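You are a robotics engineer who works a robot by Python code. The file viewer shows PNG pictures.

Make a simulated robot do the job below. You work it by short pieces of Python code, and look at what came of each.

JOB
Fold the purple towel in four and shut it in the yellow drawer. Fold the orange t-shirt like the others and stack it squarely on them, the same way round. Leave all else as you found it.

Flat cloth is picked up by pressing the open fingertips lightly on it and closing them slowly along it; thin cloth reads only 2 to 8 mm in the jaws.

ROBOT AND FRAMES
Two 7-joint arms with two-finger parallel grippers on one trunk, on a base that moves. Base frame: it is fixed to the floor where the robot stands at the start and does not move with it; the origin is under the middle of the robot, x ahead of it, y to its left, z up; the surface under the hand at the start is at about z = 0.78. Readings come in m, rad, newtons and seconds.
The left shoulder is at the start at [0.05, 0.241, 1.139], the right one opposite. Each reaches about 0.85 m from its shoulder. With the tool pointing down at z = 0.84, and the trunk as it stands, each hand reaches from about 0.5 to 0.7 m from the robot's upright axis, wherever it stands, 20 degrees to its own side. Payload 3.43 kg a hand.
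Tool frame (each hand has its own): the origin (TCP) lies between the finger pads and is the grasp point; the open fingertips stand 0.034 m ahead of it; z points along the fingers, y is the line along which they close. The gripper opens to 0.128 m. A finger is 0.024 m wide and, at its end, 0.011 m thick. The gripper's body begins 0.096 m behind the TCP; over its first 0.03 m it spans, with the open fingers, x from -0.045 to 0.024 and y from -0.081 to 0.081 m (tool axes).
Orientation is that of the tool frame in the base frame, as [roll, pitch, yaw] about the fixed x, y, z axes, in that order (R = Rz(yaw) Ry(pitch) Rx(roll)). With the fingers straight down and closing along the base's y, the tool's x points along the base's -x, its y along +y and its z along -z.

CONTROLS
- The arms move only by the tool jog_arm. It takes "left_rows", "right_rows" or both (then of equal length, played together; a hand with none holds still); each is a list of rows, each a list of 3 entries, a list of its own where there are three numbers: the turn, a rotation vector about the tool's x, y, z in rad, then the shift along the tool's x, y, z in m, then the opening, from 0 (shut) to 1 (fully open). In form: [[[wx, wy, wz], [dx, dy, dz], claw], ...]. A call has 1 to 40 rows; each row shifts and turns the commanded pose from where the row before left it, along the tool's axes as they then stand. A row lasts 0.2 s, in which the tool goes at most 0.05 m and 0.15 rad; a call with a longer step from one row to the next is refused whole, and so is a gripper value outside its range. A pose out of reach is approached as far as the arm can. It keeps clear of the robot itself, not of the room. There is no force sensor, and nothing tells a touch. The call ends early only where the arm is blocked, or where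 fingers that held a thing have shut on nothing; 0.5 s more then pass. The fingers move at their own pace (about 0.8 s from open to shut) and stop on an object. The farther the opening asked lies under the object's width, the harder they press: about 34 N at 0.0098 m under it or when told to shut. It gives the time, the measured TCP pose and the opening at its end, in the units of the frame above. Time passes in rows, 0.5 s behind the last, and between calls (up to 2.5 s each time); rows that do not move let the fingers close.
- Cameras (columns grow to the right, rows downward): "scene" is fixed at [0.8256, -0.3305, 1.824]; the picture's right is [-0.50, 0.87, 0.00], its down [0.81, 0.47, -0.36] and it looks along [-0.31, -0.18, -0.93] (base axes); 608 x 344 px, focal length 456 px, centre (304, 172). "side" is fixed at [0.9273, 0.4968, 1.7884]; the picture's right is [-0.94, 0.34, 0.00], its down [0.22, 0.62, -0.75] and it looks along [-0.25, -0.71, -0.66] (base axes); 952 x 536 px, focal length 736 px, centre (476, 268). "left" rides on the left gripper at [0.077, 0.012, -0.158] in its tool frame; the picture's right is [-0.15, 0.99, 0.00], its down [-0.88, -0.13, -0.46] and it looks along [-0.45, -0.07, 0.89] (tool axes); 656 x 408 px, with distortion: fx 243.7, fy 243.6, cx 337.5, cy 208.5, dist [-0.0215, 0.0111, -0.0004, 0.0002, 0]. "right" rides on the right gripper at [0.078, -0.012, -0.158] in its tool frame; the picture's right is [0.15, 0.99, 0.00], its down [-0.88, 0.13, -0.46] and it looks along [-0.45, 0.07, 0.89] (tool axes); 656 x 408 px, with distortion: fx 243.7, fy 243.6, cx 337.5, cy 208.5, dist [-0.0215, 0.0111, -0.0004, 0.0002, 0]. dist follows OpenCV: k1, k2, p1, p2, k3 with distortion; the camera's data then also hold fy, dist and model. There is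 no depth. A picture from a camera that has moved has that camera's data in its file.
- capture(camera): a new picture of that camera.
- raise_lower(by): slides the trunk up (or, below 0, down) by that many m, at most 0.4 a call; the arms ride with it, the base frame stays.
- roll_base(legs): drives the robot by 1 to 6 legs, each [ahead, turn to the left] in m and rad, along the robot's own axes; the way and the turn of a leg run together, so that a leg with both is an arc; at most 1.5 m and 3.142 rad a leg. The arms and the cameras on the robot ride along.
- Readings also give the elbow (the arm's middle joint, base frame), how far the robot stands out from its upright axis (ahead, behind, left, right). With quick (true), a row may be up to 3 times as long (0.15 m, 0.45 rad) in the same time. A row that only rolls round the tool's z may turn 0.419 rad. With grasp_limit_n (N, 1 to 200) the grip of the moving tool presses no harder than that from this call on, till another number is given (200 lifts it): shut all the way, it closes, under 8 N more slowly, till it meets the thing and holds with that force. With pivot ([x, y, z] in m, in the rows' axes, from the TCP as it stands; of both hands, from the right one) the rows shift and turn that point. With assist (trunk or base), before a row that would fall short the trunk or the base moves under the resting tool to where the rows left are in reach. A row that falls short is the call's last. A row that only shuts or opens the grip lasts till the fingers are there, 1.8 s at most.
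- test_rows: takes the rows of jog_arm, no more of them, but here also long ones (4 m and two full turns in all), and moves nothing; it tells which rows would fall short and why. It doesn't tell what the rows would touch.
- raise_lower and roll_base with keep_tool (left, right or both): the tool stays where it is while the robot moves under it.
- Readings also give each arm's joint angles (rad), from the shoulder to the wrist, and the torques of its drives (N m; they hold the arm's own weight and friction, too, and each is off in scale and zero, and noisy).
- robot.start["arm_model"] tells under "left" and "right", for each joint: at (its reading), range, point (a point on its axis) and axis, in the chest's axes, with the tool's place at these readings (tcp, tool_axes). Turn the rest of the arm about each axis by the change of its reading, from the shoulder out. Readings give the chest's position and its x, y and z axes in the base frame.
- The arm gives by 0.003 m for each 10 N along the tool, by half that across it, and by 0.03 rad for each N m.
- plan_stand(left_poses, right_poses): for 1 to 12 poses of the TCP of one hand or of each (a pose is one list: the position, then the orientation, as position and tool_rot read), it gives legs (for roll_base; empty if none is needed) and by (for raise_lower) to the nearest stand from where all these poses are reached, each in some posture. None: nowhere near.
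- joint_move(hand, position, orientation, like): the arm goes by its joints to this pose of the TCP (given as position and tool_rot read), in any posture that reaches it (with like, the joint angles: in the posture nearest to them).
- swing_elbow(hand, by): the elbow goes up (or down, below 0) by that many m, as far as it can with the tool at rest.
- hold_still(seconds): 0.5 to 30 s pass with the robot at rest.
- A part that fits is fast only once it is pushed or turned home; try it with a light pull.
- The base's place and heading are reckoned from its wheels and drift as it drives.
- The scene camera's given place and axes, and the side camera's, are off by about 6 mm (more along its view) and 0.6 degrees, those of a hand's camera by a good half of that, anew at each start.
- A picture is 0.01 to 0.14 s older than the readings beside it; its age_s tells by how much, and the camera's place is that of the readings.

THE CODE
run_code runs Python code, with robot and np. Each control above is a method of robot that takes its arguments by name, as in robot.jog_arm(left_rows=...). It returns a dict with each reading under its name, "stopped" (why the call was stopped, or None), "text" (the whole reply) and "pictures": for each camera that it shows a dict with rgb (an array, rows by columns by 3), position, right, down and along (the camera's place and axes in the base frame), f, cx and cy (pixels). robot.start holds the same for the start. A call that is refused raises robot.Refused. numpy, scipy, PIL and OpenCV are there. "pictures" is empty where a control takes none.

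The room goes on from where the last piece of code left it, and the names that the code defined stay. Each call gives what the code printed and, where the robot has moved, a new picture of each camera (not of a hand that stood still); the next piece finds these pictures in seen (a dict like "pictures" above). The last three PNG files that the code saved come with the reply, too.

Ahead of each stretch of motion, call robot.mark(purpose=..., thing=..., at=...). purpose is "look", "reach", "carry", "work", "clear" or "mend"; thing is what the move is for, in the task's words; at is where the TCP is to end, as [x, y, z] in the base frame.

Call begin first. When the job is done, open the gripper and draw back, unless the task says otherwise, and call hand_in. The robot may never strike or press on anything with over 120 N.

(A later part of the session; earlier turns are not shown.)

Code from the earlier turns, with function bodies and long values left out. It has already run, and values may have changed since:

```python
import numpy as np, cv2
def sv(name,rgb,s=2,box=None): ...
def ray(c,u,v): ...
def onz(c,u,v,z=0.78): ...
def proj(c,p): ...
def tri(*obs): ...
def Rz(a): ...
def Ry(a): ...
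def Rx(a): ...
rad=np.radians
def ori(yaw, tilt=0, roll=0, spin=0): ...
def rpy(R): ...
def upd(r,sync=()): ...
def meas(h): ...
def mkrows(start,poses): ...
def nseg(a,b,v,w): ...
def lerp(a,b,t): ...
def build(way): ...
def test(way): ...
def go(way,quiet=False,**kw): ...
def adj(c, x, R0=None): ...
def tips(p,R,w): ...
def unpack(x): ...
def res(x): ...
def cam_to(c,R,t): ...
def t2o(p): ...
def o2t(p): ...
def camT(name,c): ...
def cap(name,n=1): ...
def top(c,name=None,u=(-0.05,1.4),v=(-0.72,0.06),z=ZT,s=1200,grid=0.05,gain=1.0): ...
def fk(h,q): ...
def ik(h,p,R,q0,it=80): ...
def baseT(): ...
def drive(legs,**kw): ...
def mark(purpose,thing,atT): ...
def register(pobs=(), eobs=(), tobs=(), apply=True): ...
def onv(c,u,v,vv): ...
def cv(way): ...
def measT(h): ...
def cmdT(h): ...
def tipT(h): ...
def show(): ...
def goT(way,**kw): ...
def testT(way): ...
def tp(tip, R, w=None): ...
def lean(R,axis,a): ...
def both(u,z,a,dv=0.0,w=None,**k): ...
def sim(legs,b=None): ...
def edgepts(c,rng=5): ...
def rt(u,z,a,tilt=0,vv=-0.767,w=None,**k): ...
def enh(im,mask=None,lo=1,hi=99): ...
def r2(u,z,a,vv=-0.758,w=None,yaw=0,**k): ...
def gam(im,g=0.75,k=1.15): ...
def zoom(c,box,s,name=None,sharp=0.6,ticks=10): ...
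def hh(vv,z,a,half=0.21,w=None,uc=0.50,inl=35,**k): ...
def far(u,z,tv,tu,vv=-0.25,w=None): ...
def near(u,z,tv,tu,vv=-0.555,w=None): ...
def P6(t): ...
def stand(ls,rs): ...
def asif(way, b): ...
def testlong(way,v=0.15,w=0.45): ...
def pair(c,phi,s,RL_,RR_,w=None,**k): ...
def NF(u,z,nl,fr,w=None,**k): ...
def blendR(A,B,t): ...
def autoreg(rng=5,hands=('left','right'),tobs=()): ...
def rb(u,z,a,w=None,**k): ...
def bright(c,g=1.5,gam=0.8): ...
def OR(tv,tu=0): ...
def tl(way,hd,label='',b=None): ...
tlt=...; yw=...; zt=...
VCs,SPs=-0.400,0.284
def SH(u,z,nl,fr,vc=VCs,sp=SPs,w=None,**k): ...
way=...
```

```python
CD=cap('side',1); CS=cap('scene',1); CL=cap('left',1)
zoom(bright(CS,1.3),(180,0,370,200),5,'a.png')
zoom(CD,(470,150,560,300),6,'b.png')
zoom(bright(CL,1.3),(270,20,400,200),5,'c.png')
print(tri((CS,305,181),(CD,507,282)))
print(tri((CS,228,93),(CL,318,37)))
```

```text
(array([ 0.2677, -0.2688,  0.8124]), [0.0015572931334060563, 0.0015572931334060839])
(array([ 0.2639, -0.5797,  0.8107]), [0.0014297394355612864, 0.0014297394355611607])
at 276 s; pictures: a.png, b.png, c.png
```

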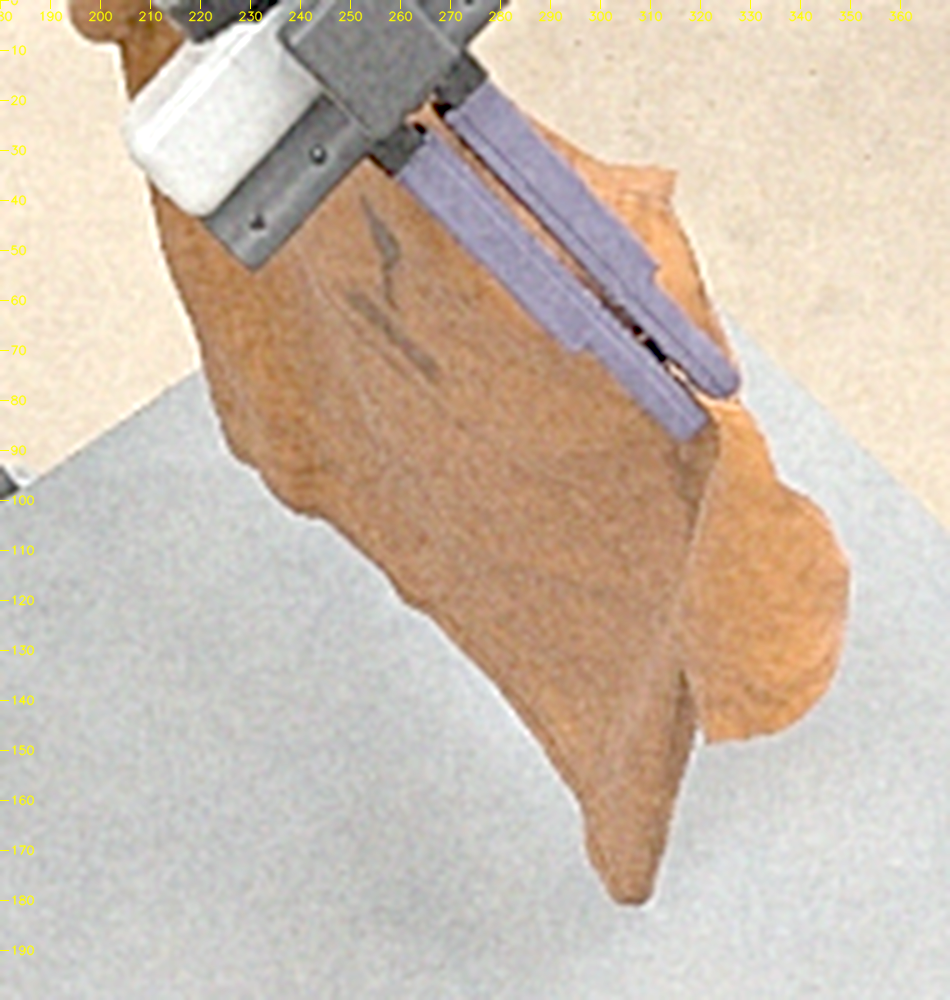

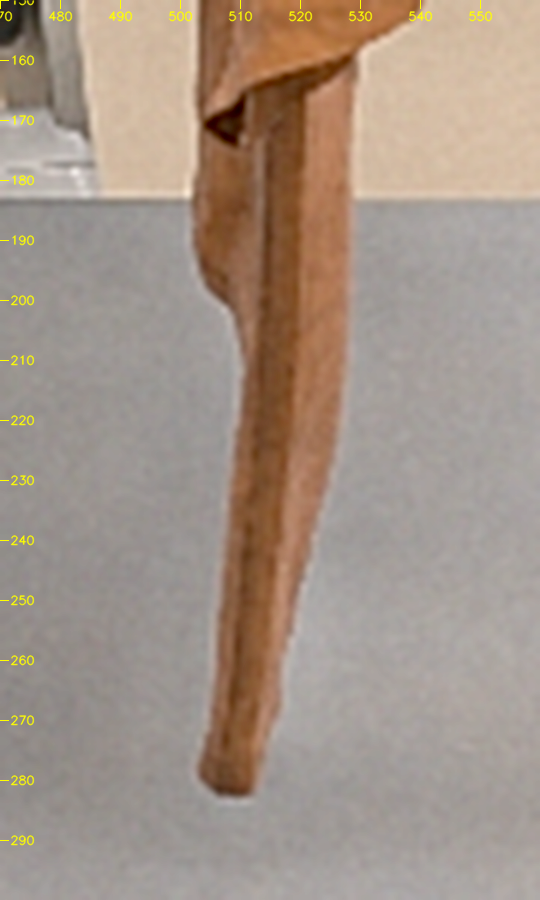

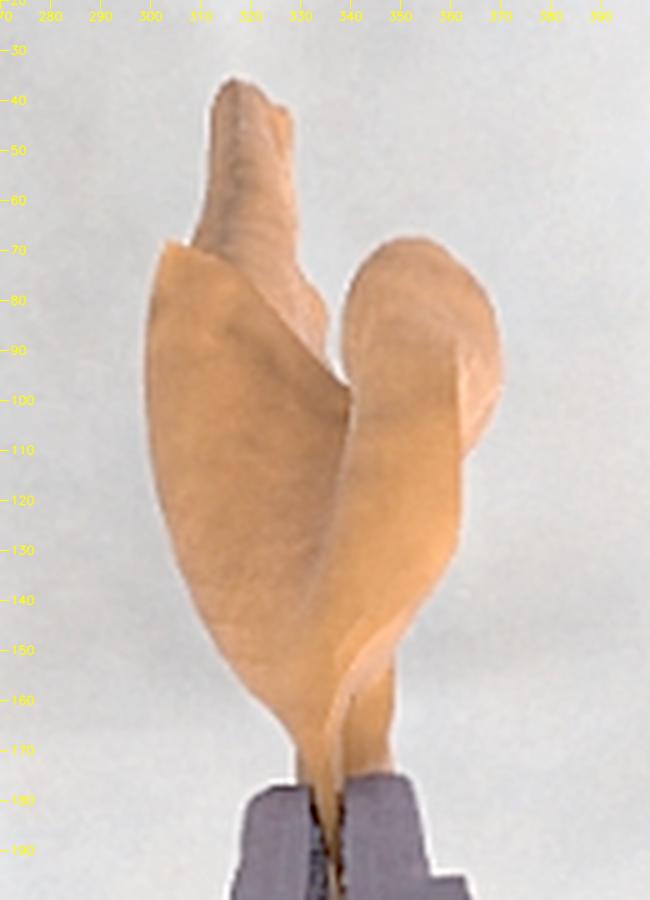

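```python
b0=baseT()
w1=[SH(0.27,1.205,(18,0),(45,22),vc=-0.385,v=0.02),SH(0.33,1.17,(16,0),(43,20),vc=-0.385,v=0.025),SH(0.47,1.035,(10,0),(36,15),vc=-0.388,v=0.03)]
w2=[SH(0.60,0.905,(4,0),(29,7),vc=-0.39,v=0.03),SH(0.712,0.805,(0,0),(22,0),vc=-0.392,v=0.025),SH(0.72,0.79,(0,0),(22,0),vc=-0.392,v=0.012)]
ok=testT(w1)
for hd in (82,80,78):
    tl([w1[-1]]+[dict(d) for d in w2],hd,'B')
```

```text
12 rows; every row is in reach
B 82: [2, 4, 6, 7] left hand would fall short: row 6, 7 (row 6: the arm would meet the robot's body; short by 0.018 m and 0.0 rad; no clear posture reaches the last pose from here; it does with the tool turned by [0.017, -0.262, 0.0] rad about the base axes; with assist the robot looks for a place from which the rows are in reach)
B 80: [2, 4, 6, 7] left hand would fall short: row 7 (row 7: the arm would meet the robot's body; short by 0.014 m and 0.0 rad; another posture of the arm reaches the last pose; with assist the robot looks for a place from which the rows are in reach)
B 78: [2, 4, 6, 7] every row is in reach
at 276 s; pictures: scene, side
```

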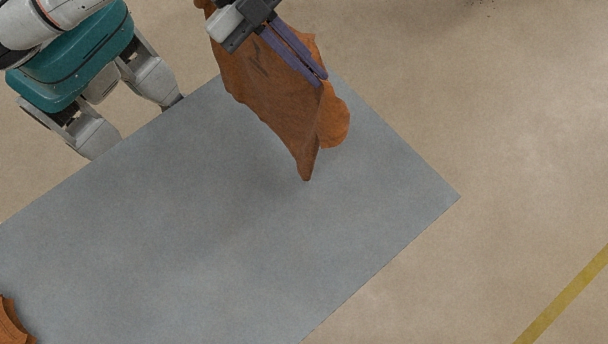

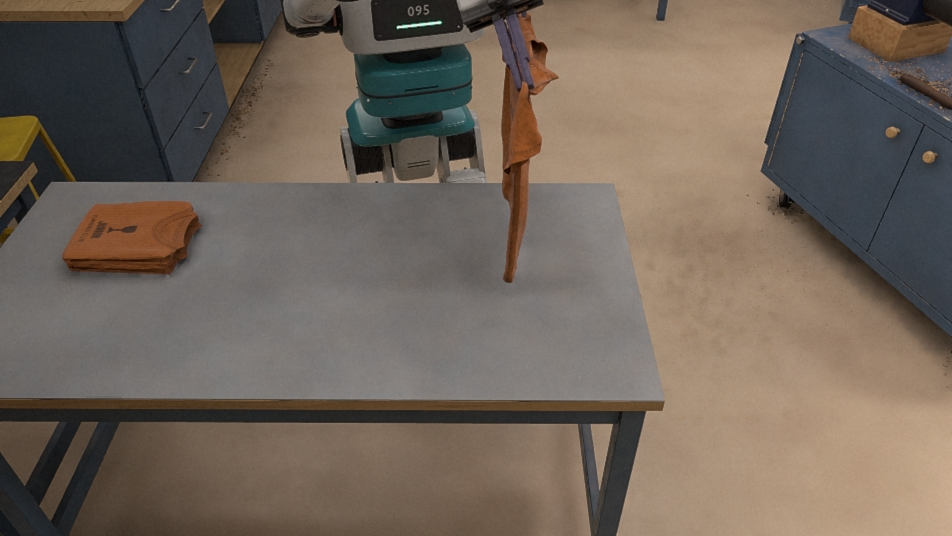

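```python
w1=[SH(0.27,1.205,(18,0),(45,22),vc=-0.385,v=0.02),SH(0.33,1.17,(16,0),(43,20),vc=-0.385,v=0.025),SH(0.48,1.03,(10,0),(36,15),vc=-0.388,v=0.03)]
if testT(w1):
    mark('work','orange t-shirt',[0.48,-0.39,1.06])
    goT(w1)
CD=cap('side',1); CS=cap('scene',1)
top(CS,'a.png',u=(0.15,0.85),v=(-0.70,-0.10),z=0.783,s=1400,grid=0.05)
```

```text
12 rows; every row is in reach
left tip [ 0.4794 -0.5299  1.0292] err [-0.5  0.  -0.8] rot 0.005 w 0.0041 q [ 2.17  0.01 -1.66  1.63  1.99 -1.42  1.32] elb [ 0.2  -0.68  1.31]
right tip [ 0.4791 -0.2468  1.0293] err [-0.9 -0.8 -0.7] rot 0.003 w 0.0033 q [ 1.98  0.64 -1.82  1.64  1.33 -1.15  1.45] elb [ 0.81 -0.52  1.24]
t 279.2 chest z 1.1417
at 280 s; pictures: scene, right, left, side, a.png
```

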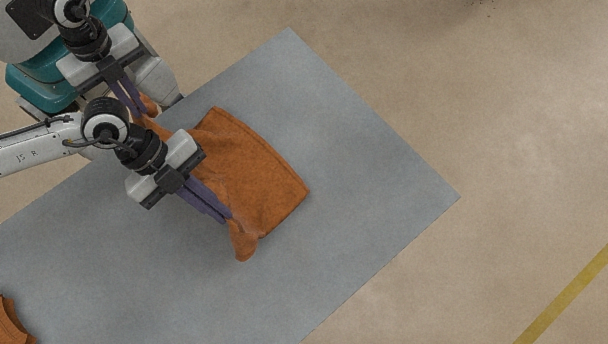

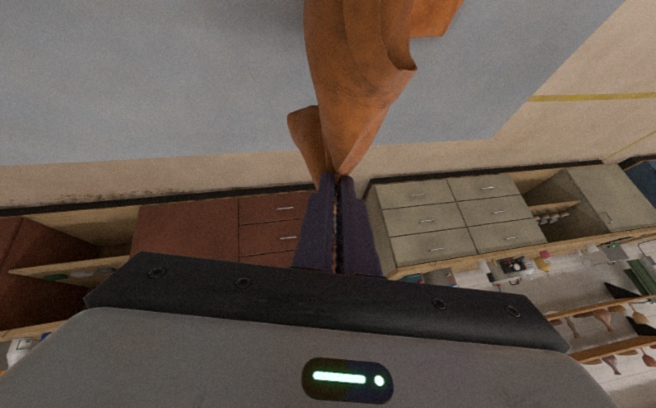

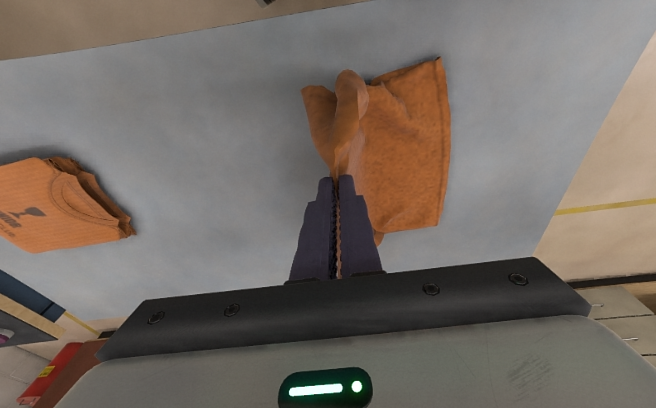

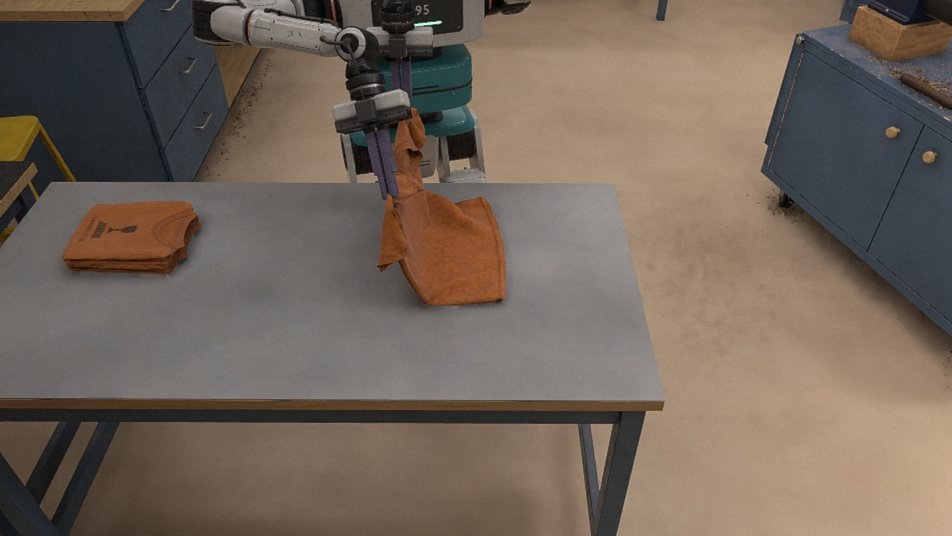

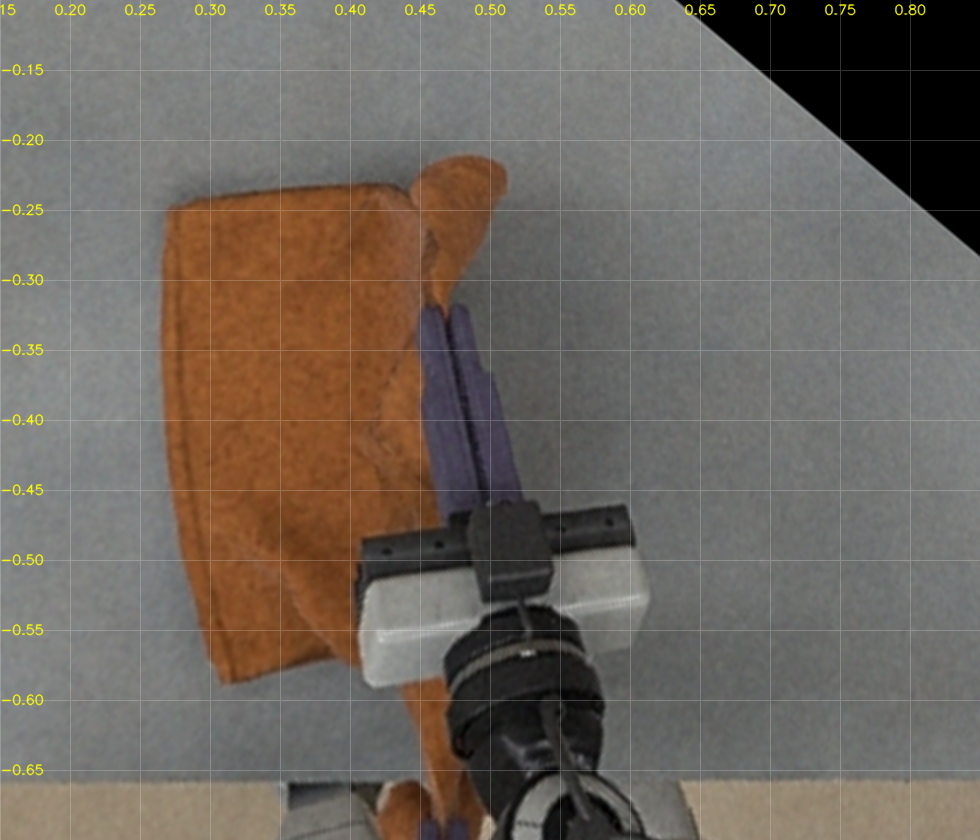

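```python
mark('work','orange t-shirt',[0.48,-0.39,1.06])
drive([[0,rad(-29)]],keep_tool='both')
show()
CD=cap('side',2); CS=cap('scene',2); CL=cap('left',2)
top(CS,'a.png',u=(0.15,0.85),v=(-0.70,-0.10),z=0.783,s=1400,grid=0.05)
top(CL,'b.png',u=(0.0,0.85),v=(-0.72,0.05),z=0.781,s=1100,grid=0.05)
```

```text
base in T [ 0.4969 -0.9151] 77.31 t 286.4
left tip [ 0.4746 -0.5297  1.0297] err [0. 0. 0.] rot 0.0 w 0.0041 q [ 2.29  0.55 -1.79  2.06  2.01 -1.48  1.66] elb [ 0.18 -0.57  1.32]
right tip [ 0.4711 -0.247   1.0292] err [0. 0. 0.] rot 0.0 w 0.0033 q [ 1.83 -0.15 -1.66  0.93  1.5  -1.04  1.02] elb [ 0.74 -0.62  1.22]
t 286.4 chest z 1.141
at 287 s; pictures: scene, right, left, side, a.png, b.png
```

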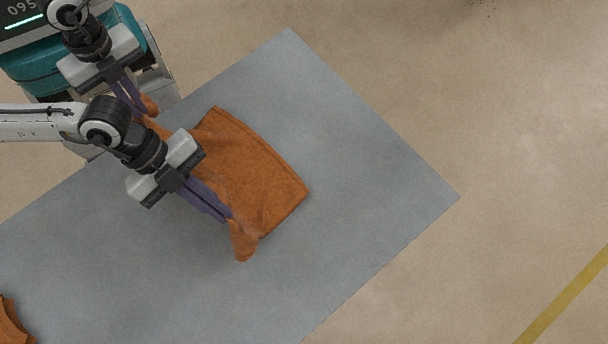

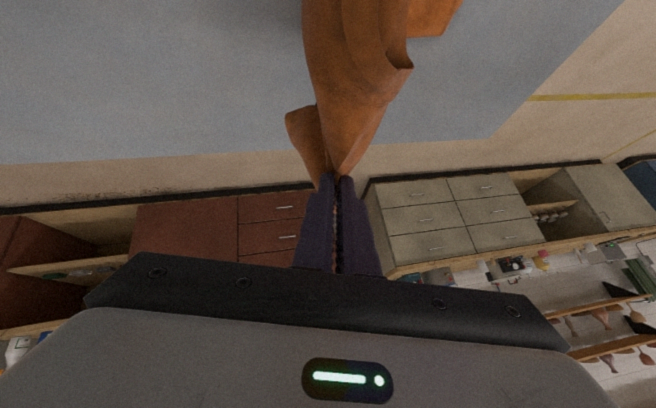

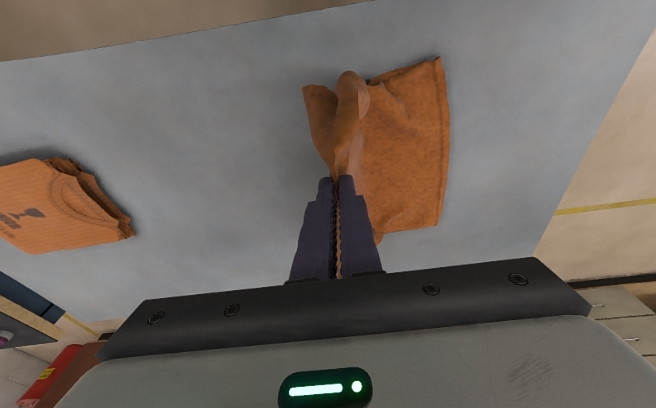

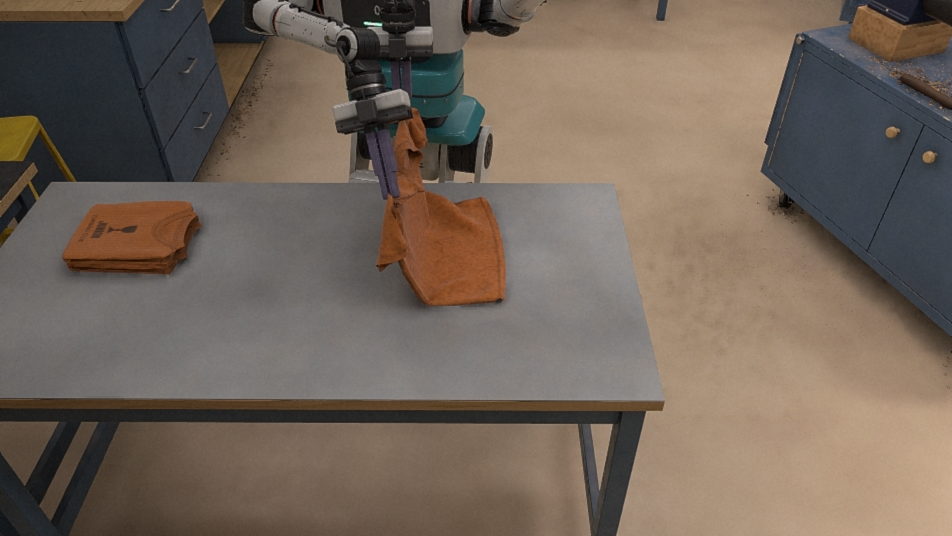

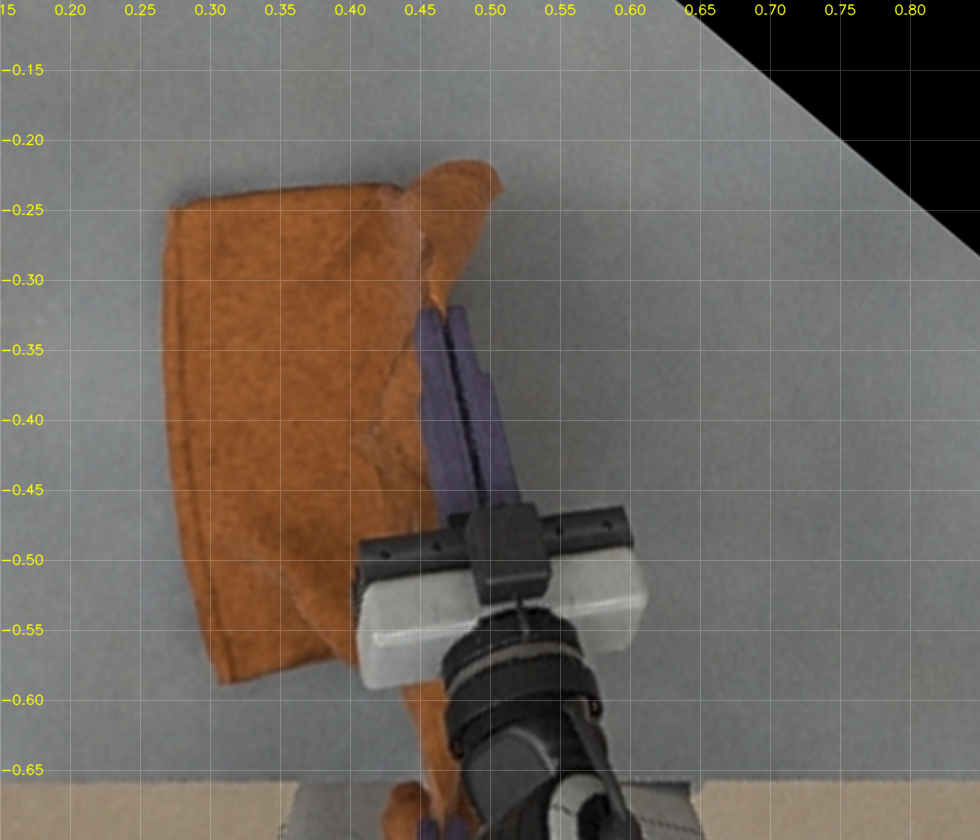

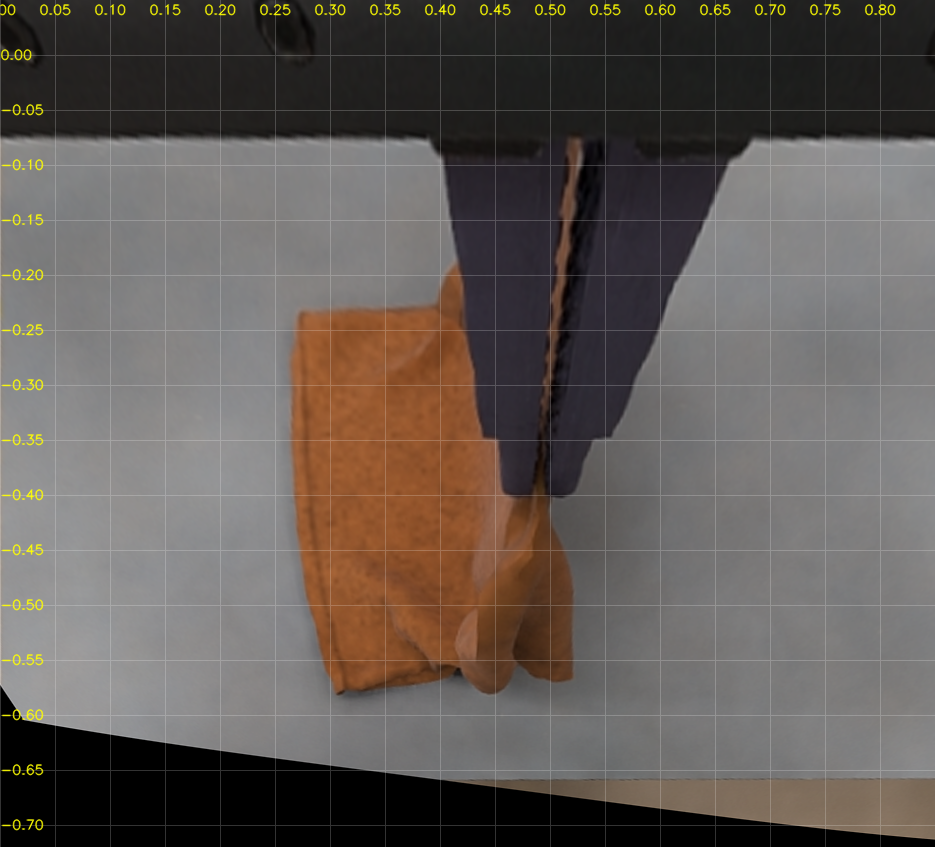

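```python
for ue in (0.74,0.73,0.72):
    w2=[SH(0.625,0.91,(4,0),(29,7),vc=-0.392,v=0.03),SH(ue-0.015,0.815,(0,0),(22,0),vc=-0.396,v=0.025),SH(ue,0.792,(0,0),(20,0),vc=-0.397,v=0.012)]
    if testT(w2): break
print(ue)
mark('work','orange t-shirt',[ue,-0.397,0.826])
goT(w2)
CD=cap('side',2); CS=cap('scene',2); CL=cap('left',2); CR=cap('right',2)
top(CS,'a.png',u=(0.20,0.90),v=(-0.70,-0.10),z=0.783,s=1400,grid=0.05)
top(CD,'b.png',u=(0.20,0.90),v=(-0.70,-0.10),z=0.783,s=1400,grid=0.05)
```

```text
16 rows; every row is in reach
0.74
left tip [ 0.7398 -0.5387  0.7921] err [-0.1  0.3  0.1] rot 0.005 w 0.0041 q [ 1.53 -0.31 -1.81  1.05  1.65 -1.36  1.59] elb [ 0.45 -0.55  1.12]
right tip [ 0.7404 -0.2556  0.7924] err [ 0.4 -0.7  0.4] rot 0.004 w 0.0037 q [ 1.49  0.16 -1.8   0.8   1.53 -1.02  0.48] elb [ 0.84 -0.62  1.11]
t 291.6 chest z 1.1411
at 292 s; pictures: scene, right, left, side, a.png, b.png
```

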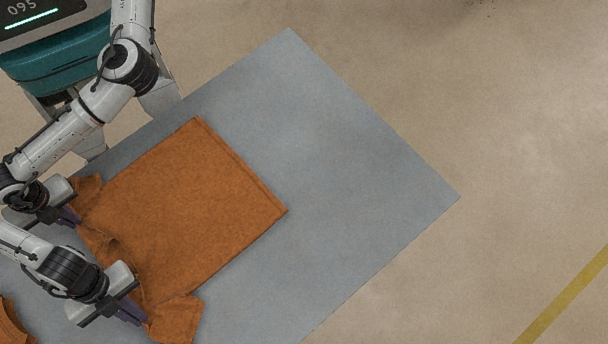

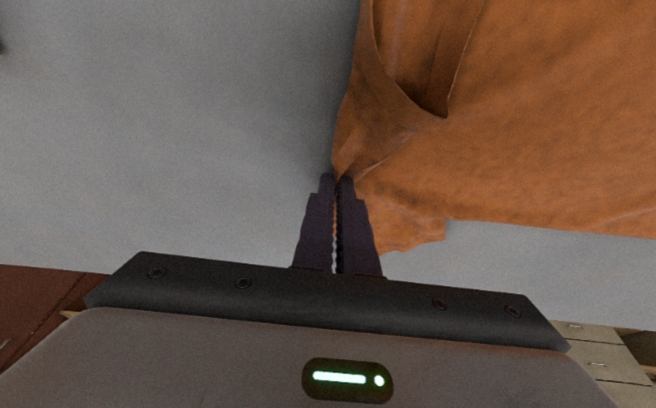

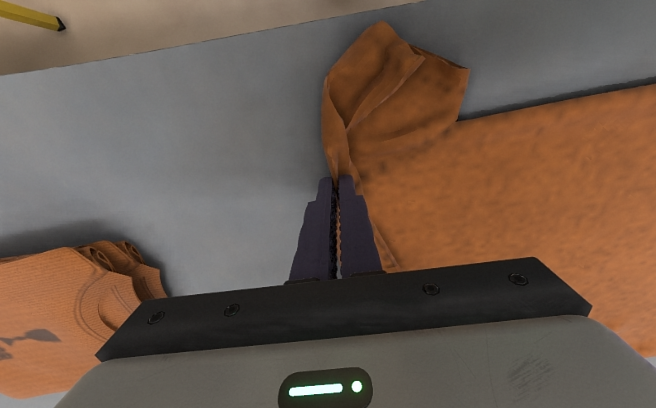

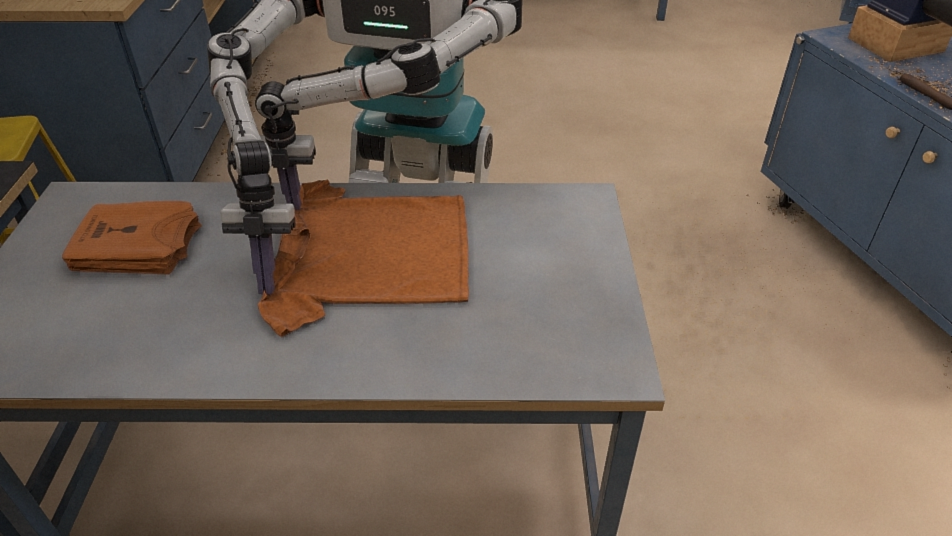

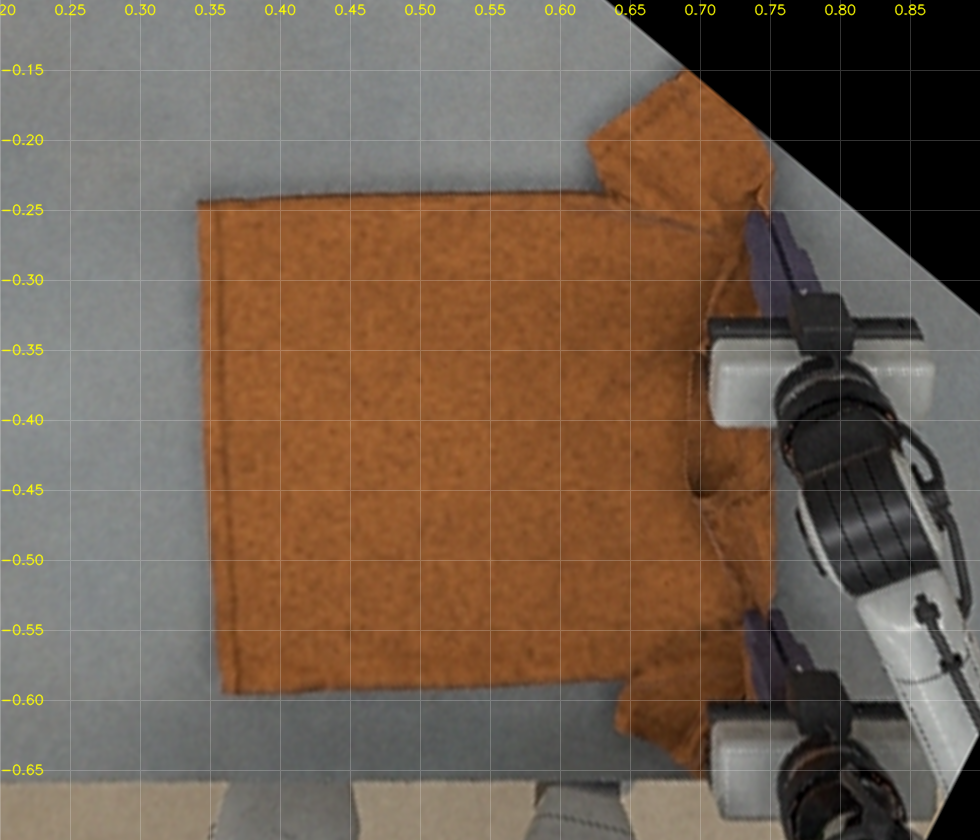

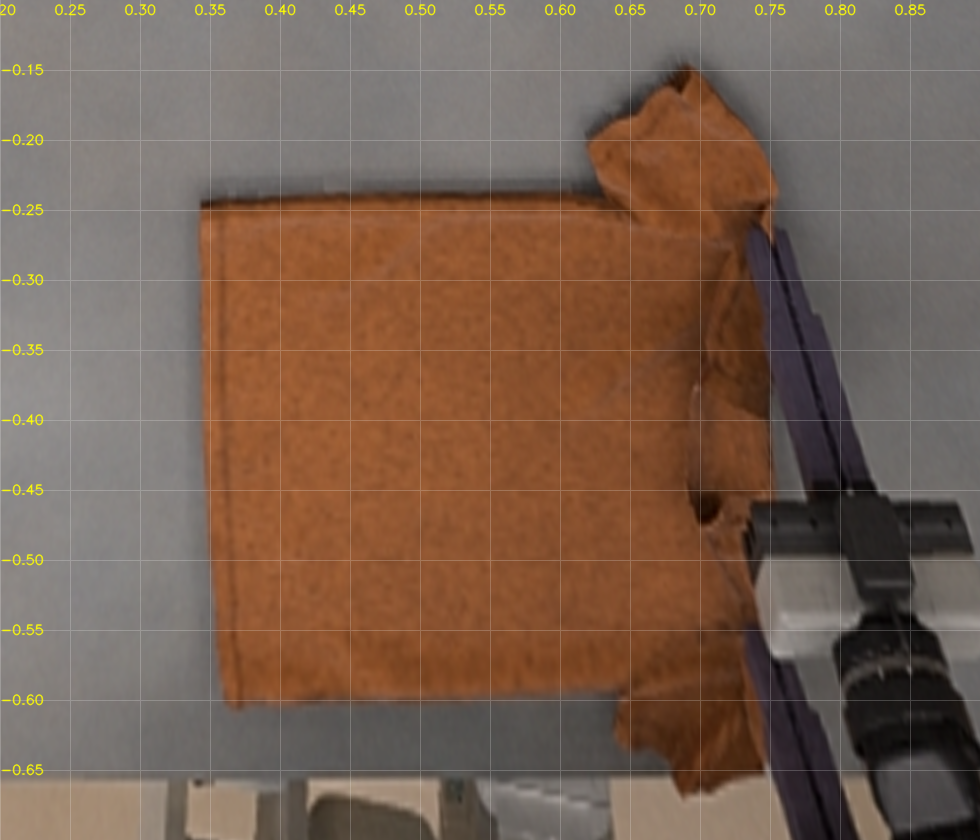

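```python
def SH2(u,dz,w=None,**k):
    d=dict(left=tp([u,-0.539,0.7825+dz],OR(0,0),w),right=tp([u,-0.256,0.7866+dz],OR(20,0),w)); d.update(k); return d
way=[SH2(0.738,-0.0005,v=0.006),SH2(0.756,-0.0005,0.042,n=4),SH2(0.758,-0.0005,0.042,n=1),SH2(0.758,0.05,0.042,v=0.025)]
if testT(way):
    mark('clear','orange t-shirt',[0.758,-0.397,0.87])
    goT(way)
CD=cap('side',2); CS=cap('scene',2); CL=cap('left',2); CR=cap('right',2)
top(CS,'a.png',u=(0.20,0.90),v=(-0.70,-0.10),z=0.783,s=1400,grid=0.05)
top(CD,'b.png',u=(0.20,0.90),v=(-0.70,-0.10),z=0.783,s=1400,grid=0.05)
```

```text
10 rows; left hand would fall short: row 3, 4, 5, 6 (row 3: the arm would meet the robot's body; short by 0.004 m and 0.0 rad; no clear posture reaches the last pose from here; it does with the tool turned by [-0.087, -0.244, 0.0] rad about the base axes; with assist the robot looks for a place from which the rows are in reach)
at 292 s; pictures: scene, side, a.png, b.png
```

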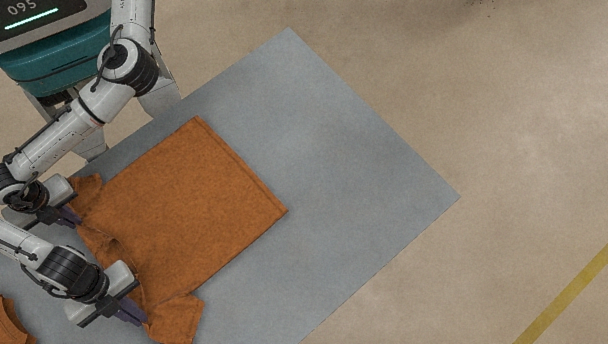

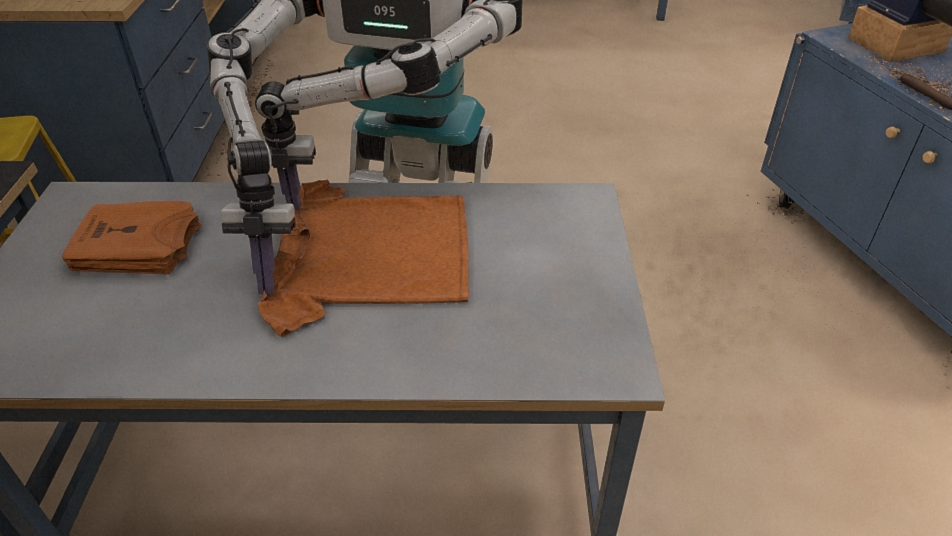

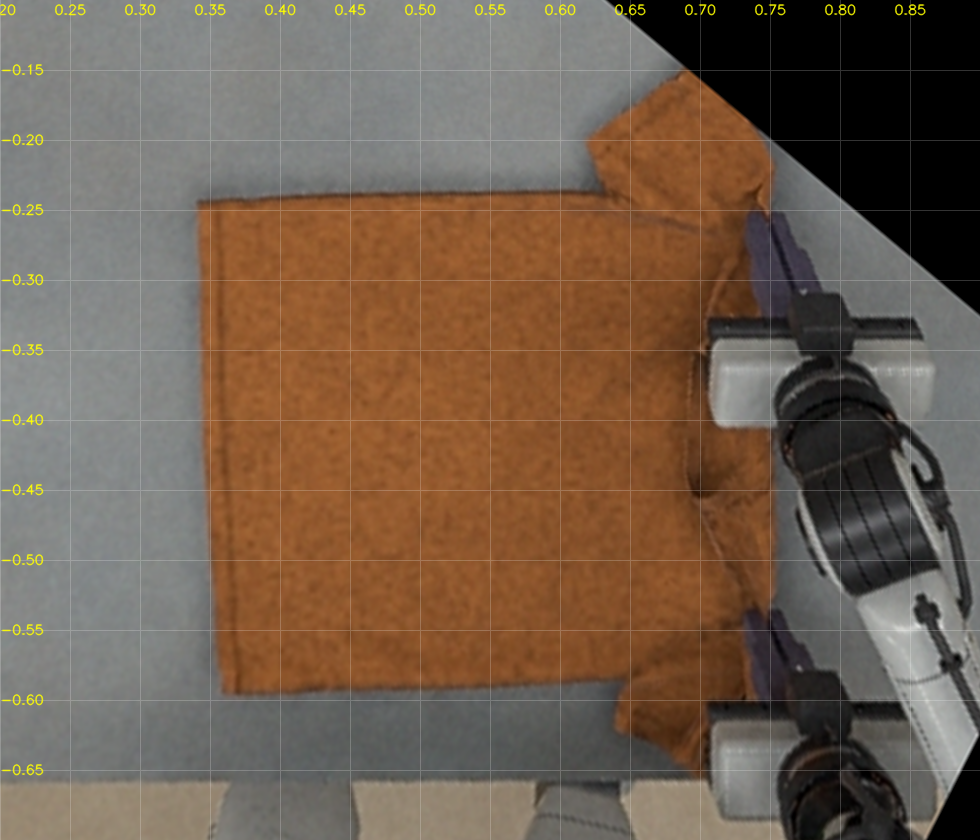

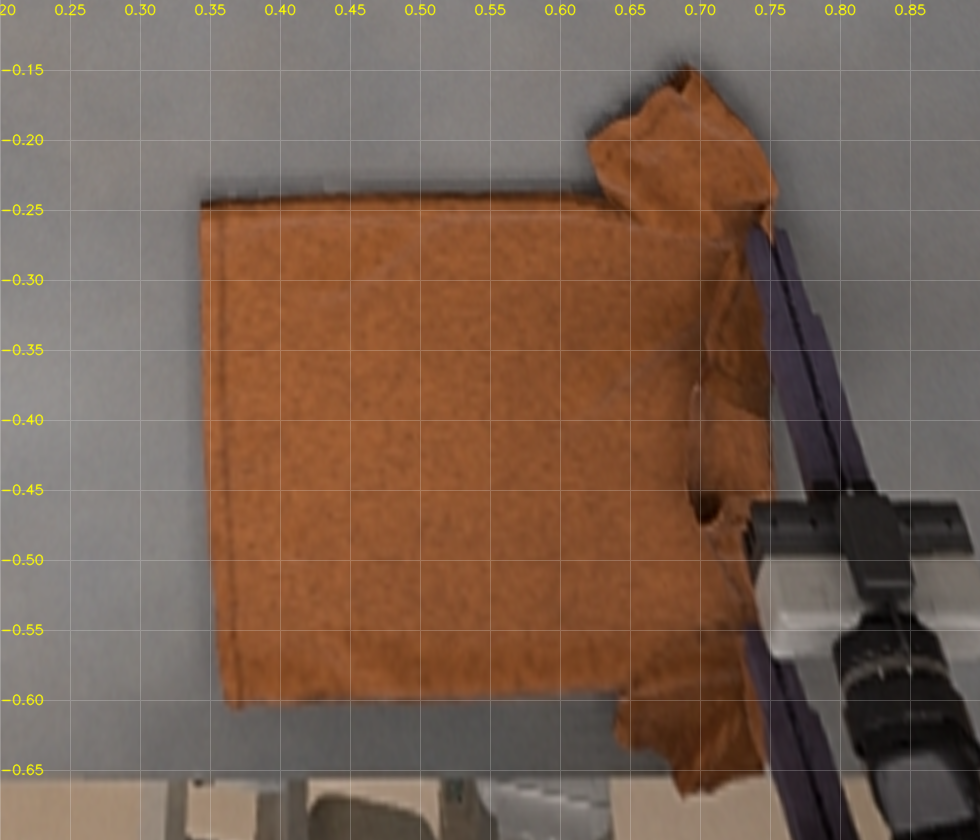

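```python
def SH3(ul,zl,ur,dz,w=None,**k):
    d=dict(left=tp([ul,-0.539,zl],OR(0,0),w),right=tp([ur,-0.256,0.7866+dz],OR(20,0),w)); d.update(k); return d
way=[SH3(0.739,0.787,0.738,-0.0005,v=0.006),SH3(0.742,0.787,0.756,-0.0005,0.04,n=4),SH3(0.742,0.788,0.758,-0.0005,0.04,n=1),SH3(0.735,0.84,0.758,0.05,0.04,v=0.025)]
if testT(way):
    mark('clear','orange t-shirt',[0.758,-0.256,0.87])
    goT(way)
    CD=cap('side',2); CS=cap('scene',2); CL=cap('left',2); CR=cap('right',2)
    top(CS,'a.png',u=(0.20,0.90),v=(-0.70,-0.10),z=0.783,s=1400,grid=0.05)
    top(CD,'b.png',u=(0.20,0.90),v=(-0.70,-0.10),z=0.783,s=1400,grid=0.05)
```

```text
10 rows; every row is in reach
left tip [ 0.7348 -0.5387  0.8406] err [-0.4  0.3  0.6] rot 0.005 w 0.0403 q [ 1.54 -0.26 -1.63  1.12  1.57 -1.51  1.61] elb [ 0.43 -0.55  1.13]
right tip [ 0.7582 -0.2565  0.8367] err [ 0.2 -0.5  0.2] rot 0.003 w 0.0403 q [ 1.59  0.22 -1.81  0.86  1.58 -1.09  0.45] elb [ 0.86 -0.63  1.14]
t 294.3 chest z 1.1375
at 294 s; pictures: scene, right, left, side, a.png, b.png
```

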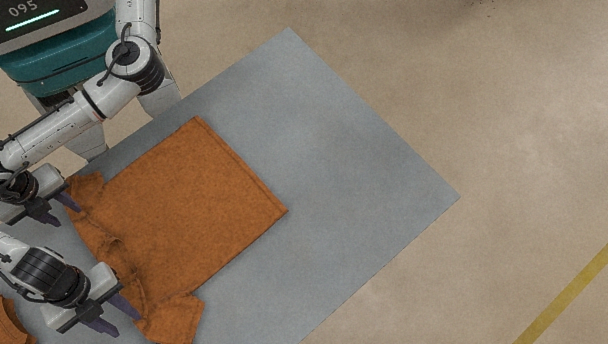

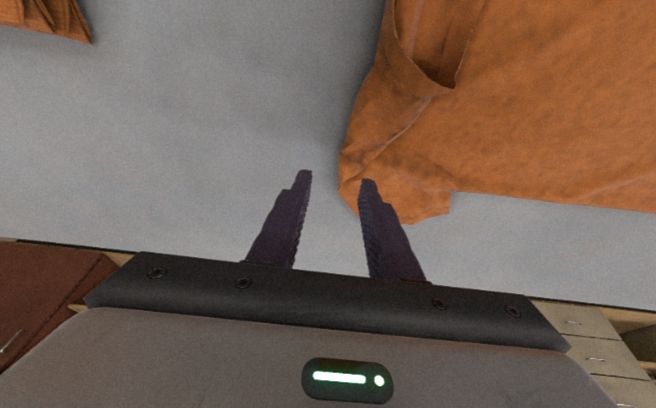

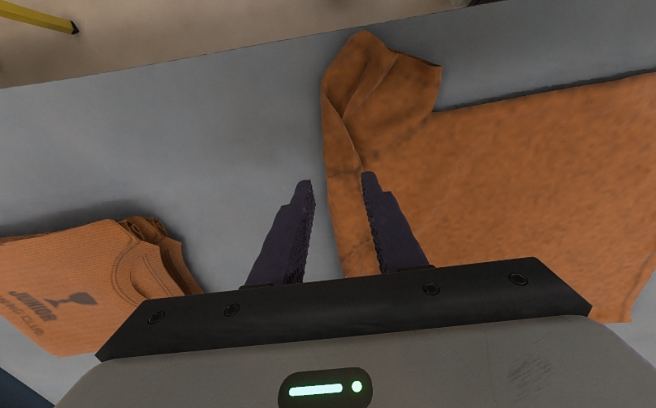

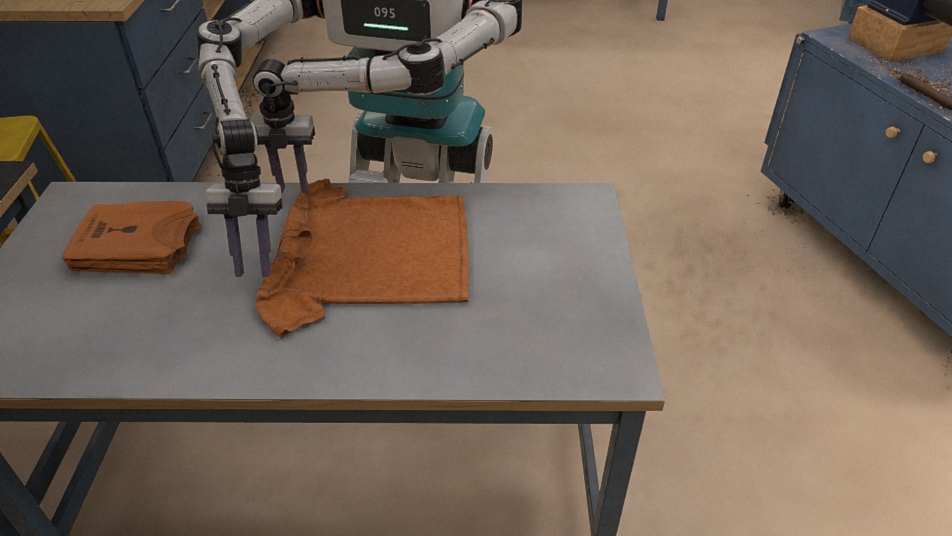

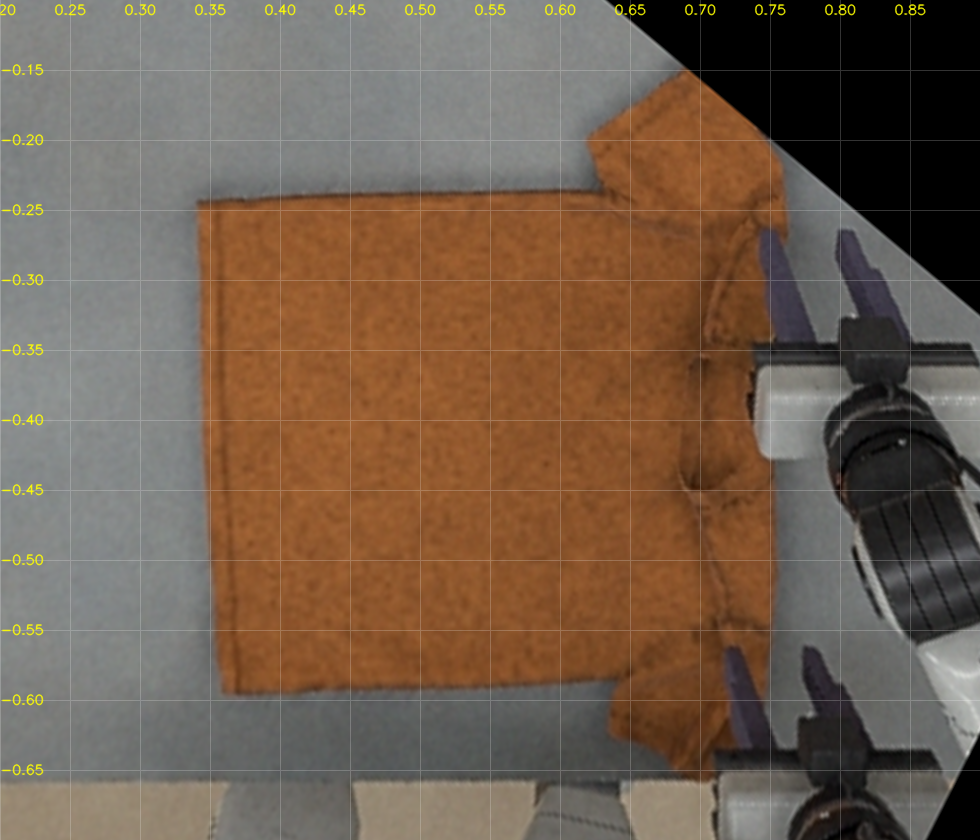

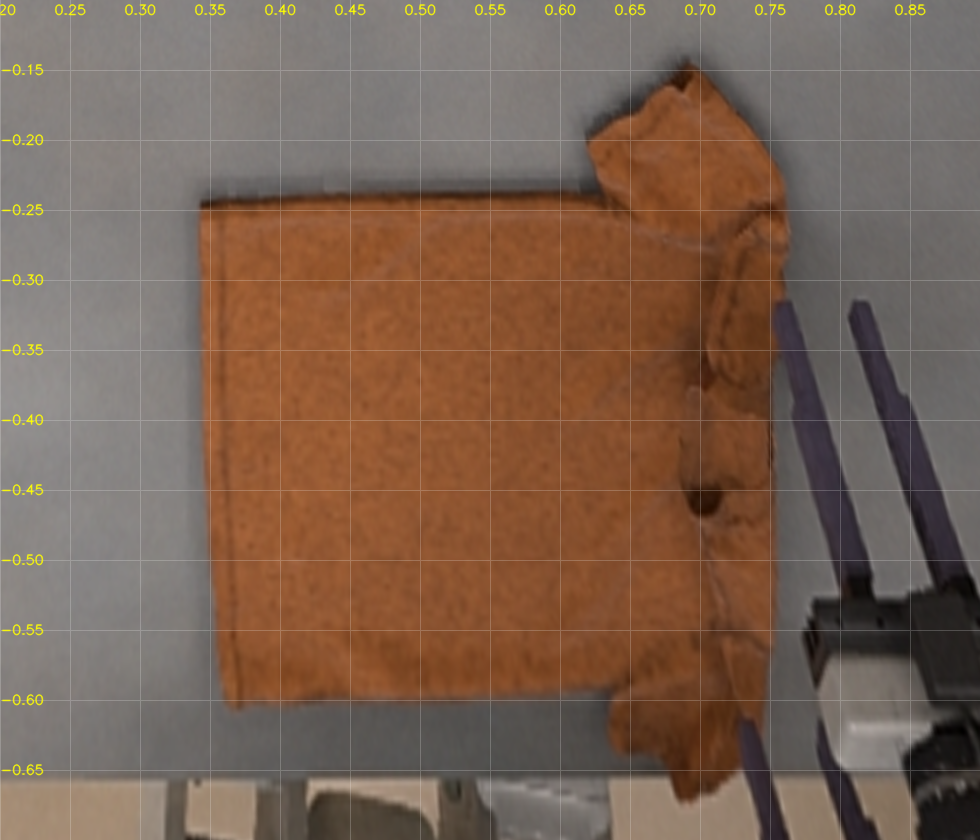

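```python
CD=cap('side',6); CS=cap('scene',6); CR=cap('right',4); CL=cap('left',4)
zoom(bright(CD,1.0,1.0),(245,170,355,345),6,'a.png')
zoom(bright(CS,1.3),(55,165,215,344),6,'b.png')
zoom(bright(CR,1.3),(320,0,500,235),5,'c.png')
```

```text
at 294 s; pictures: a.png, b.png, c.png
```

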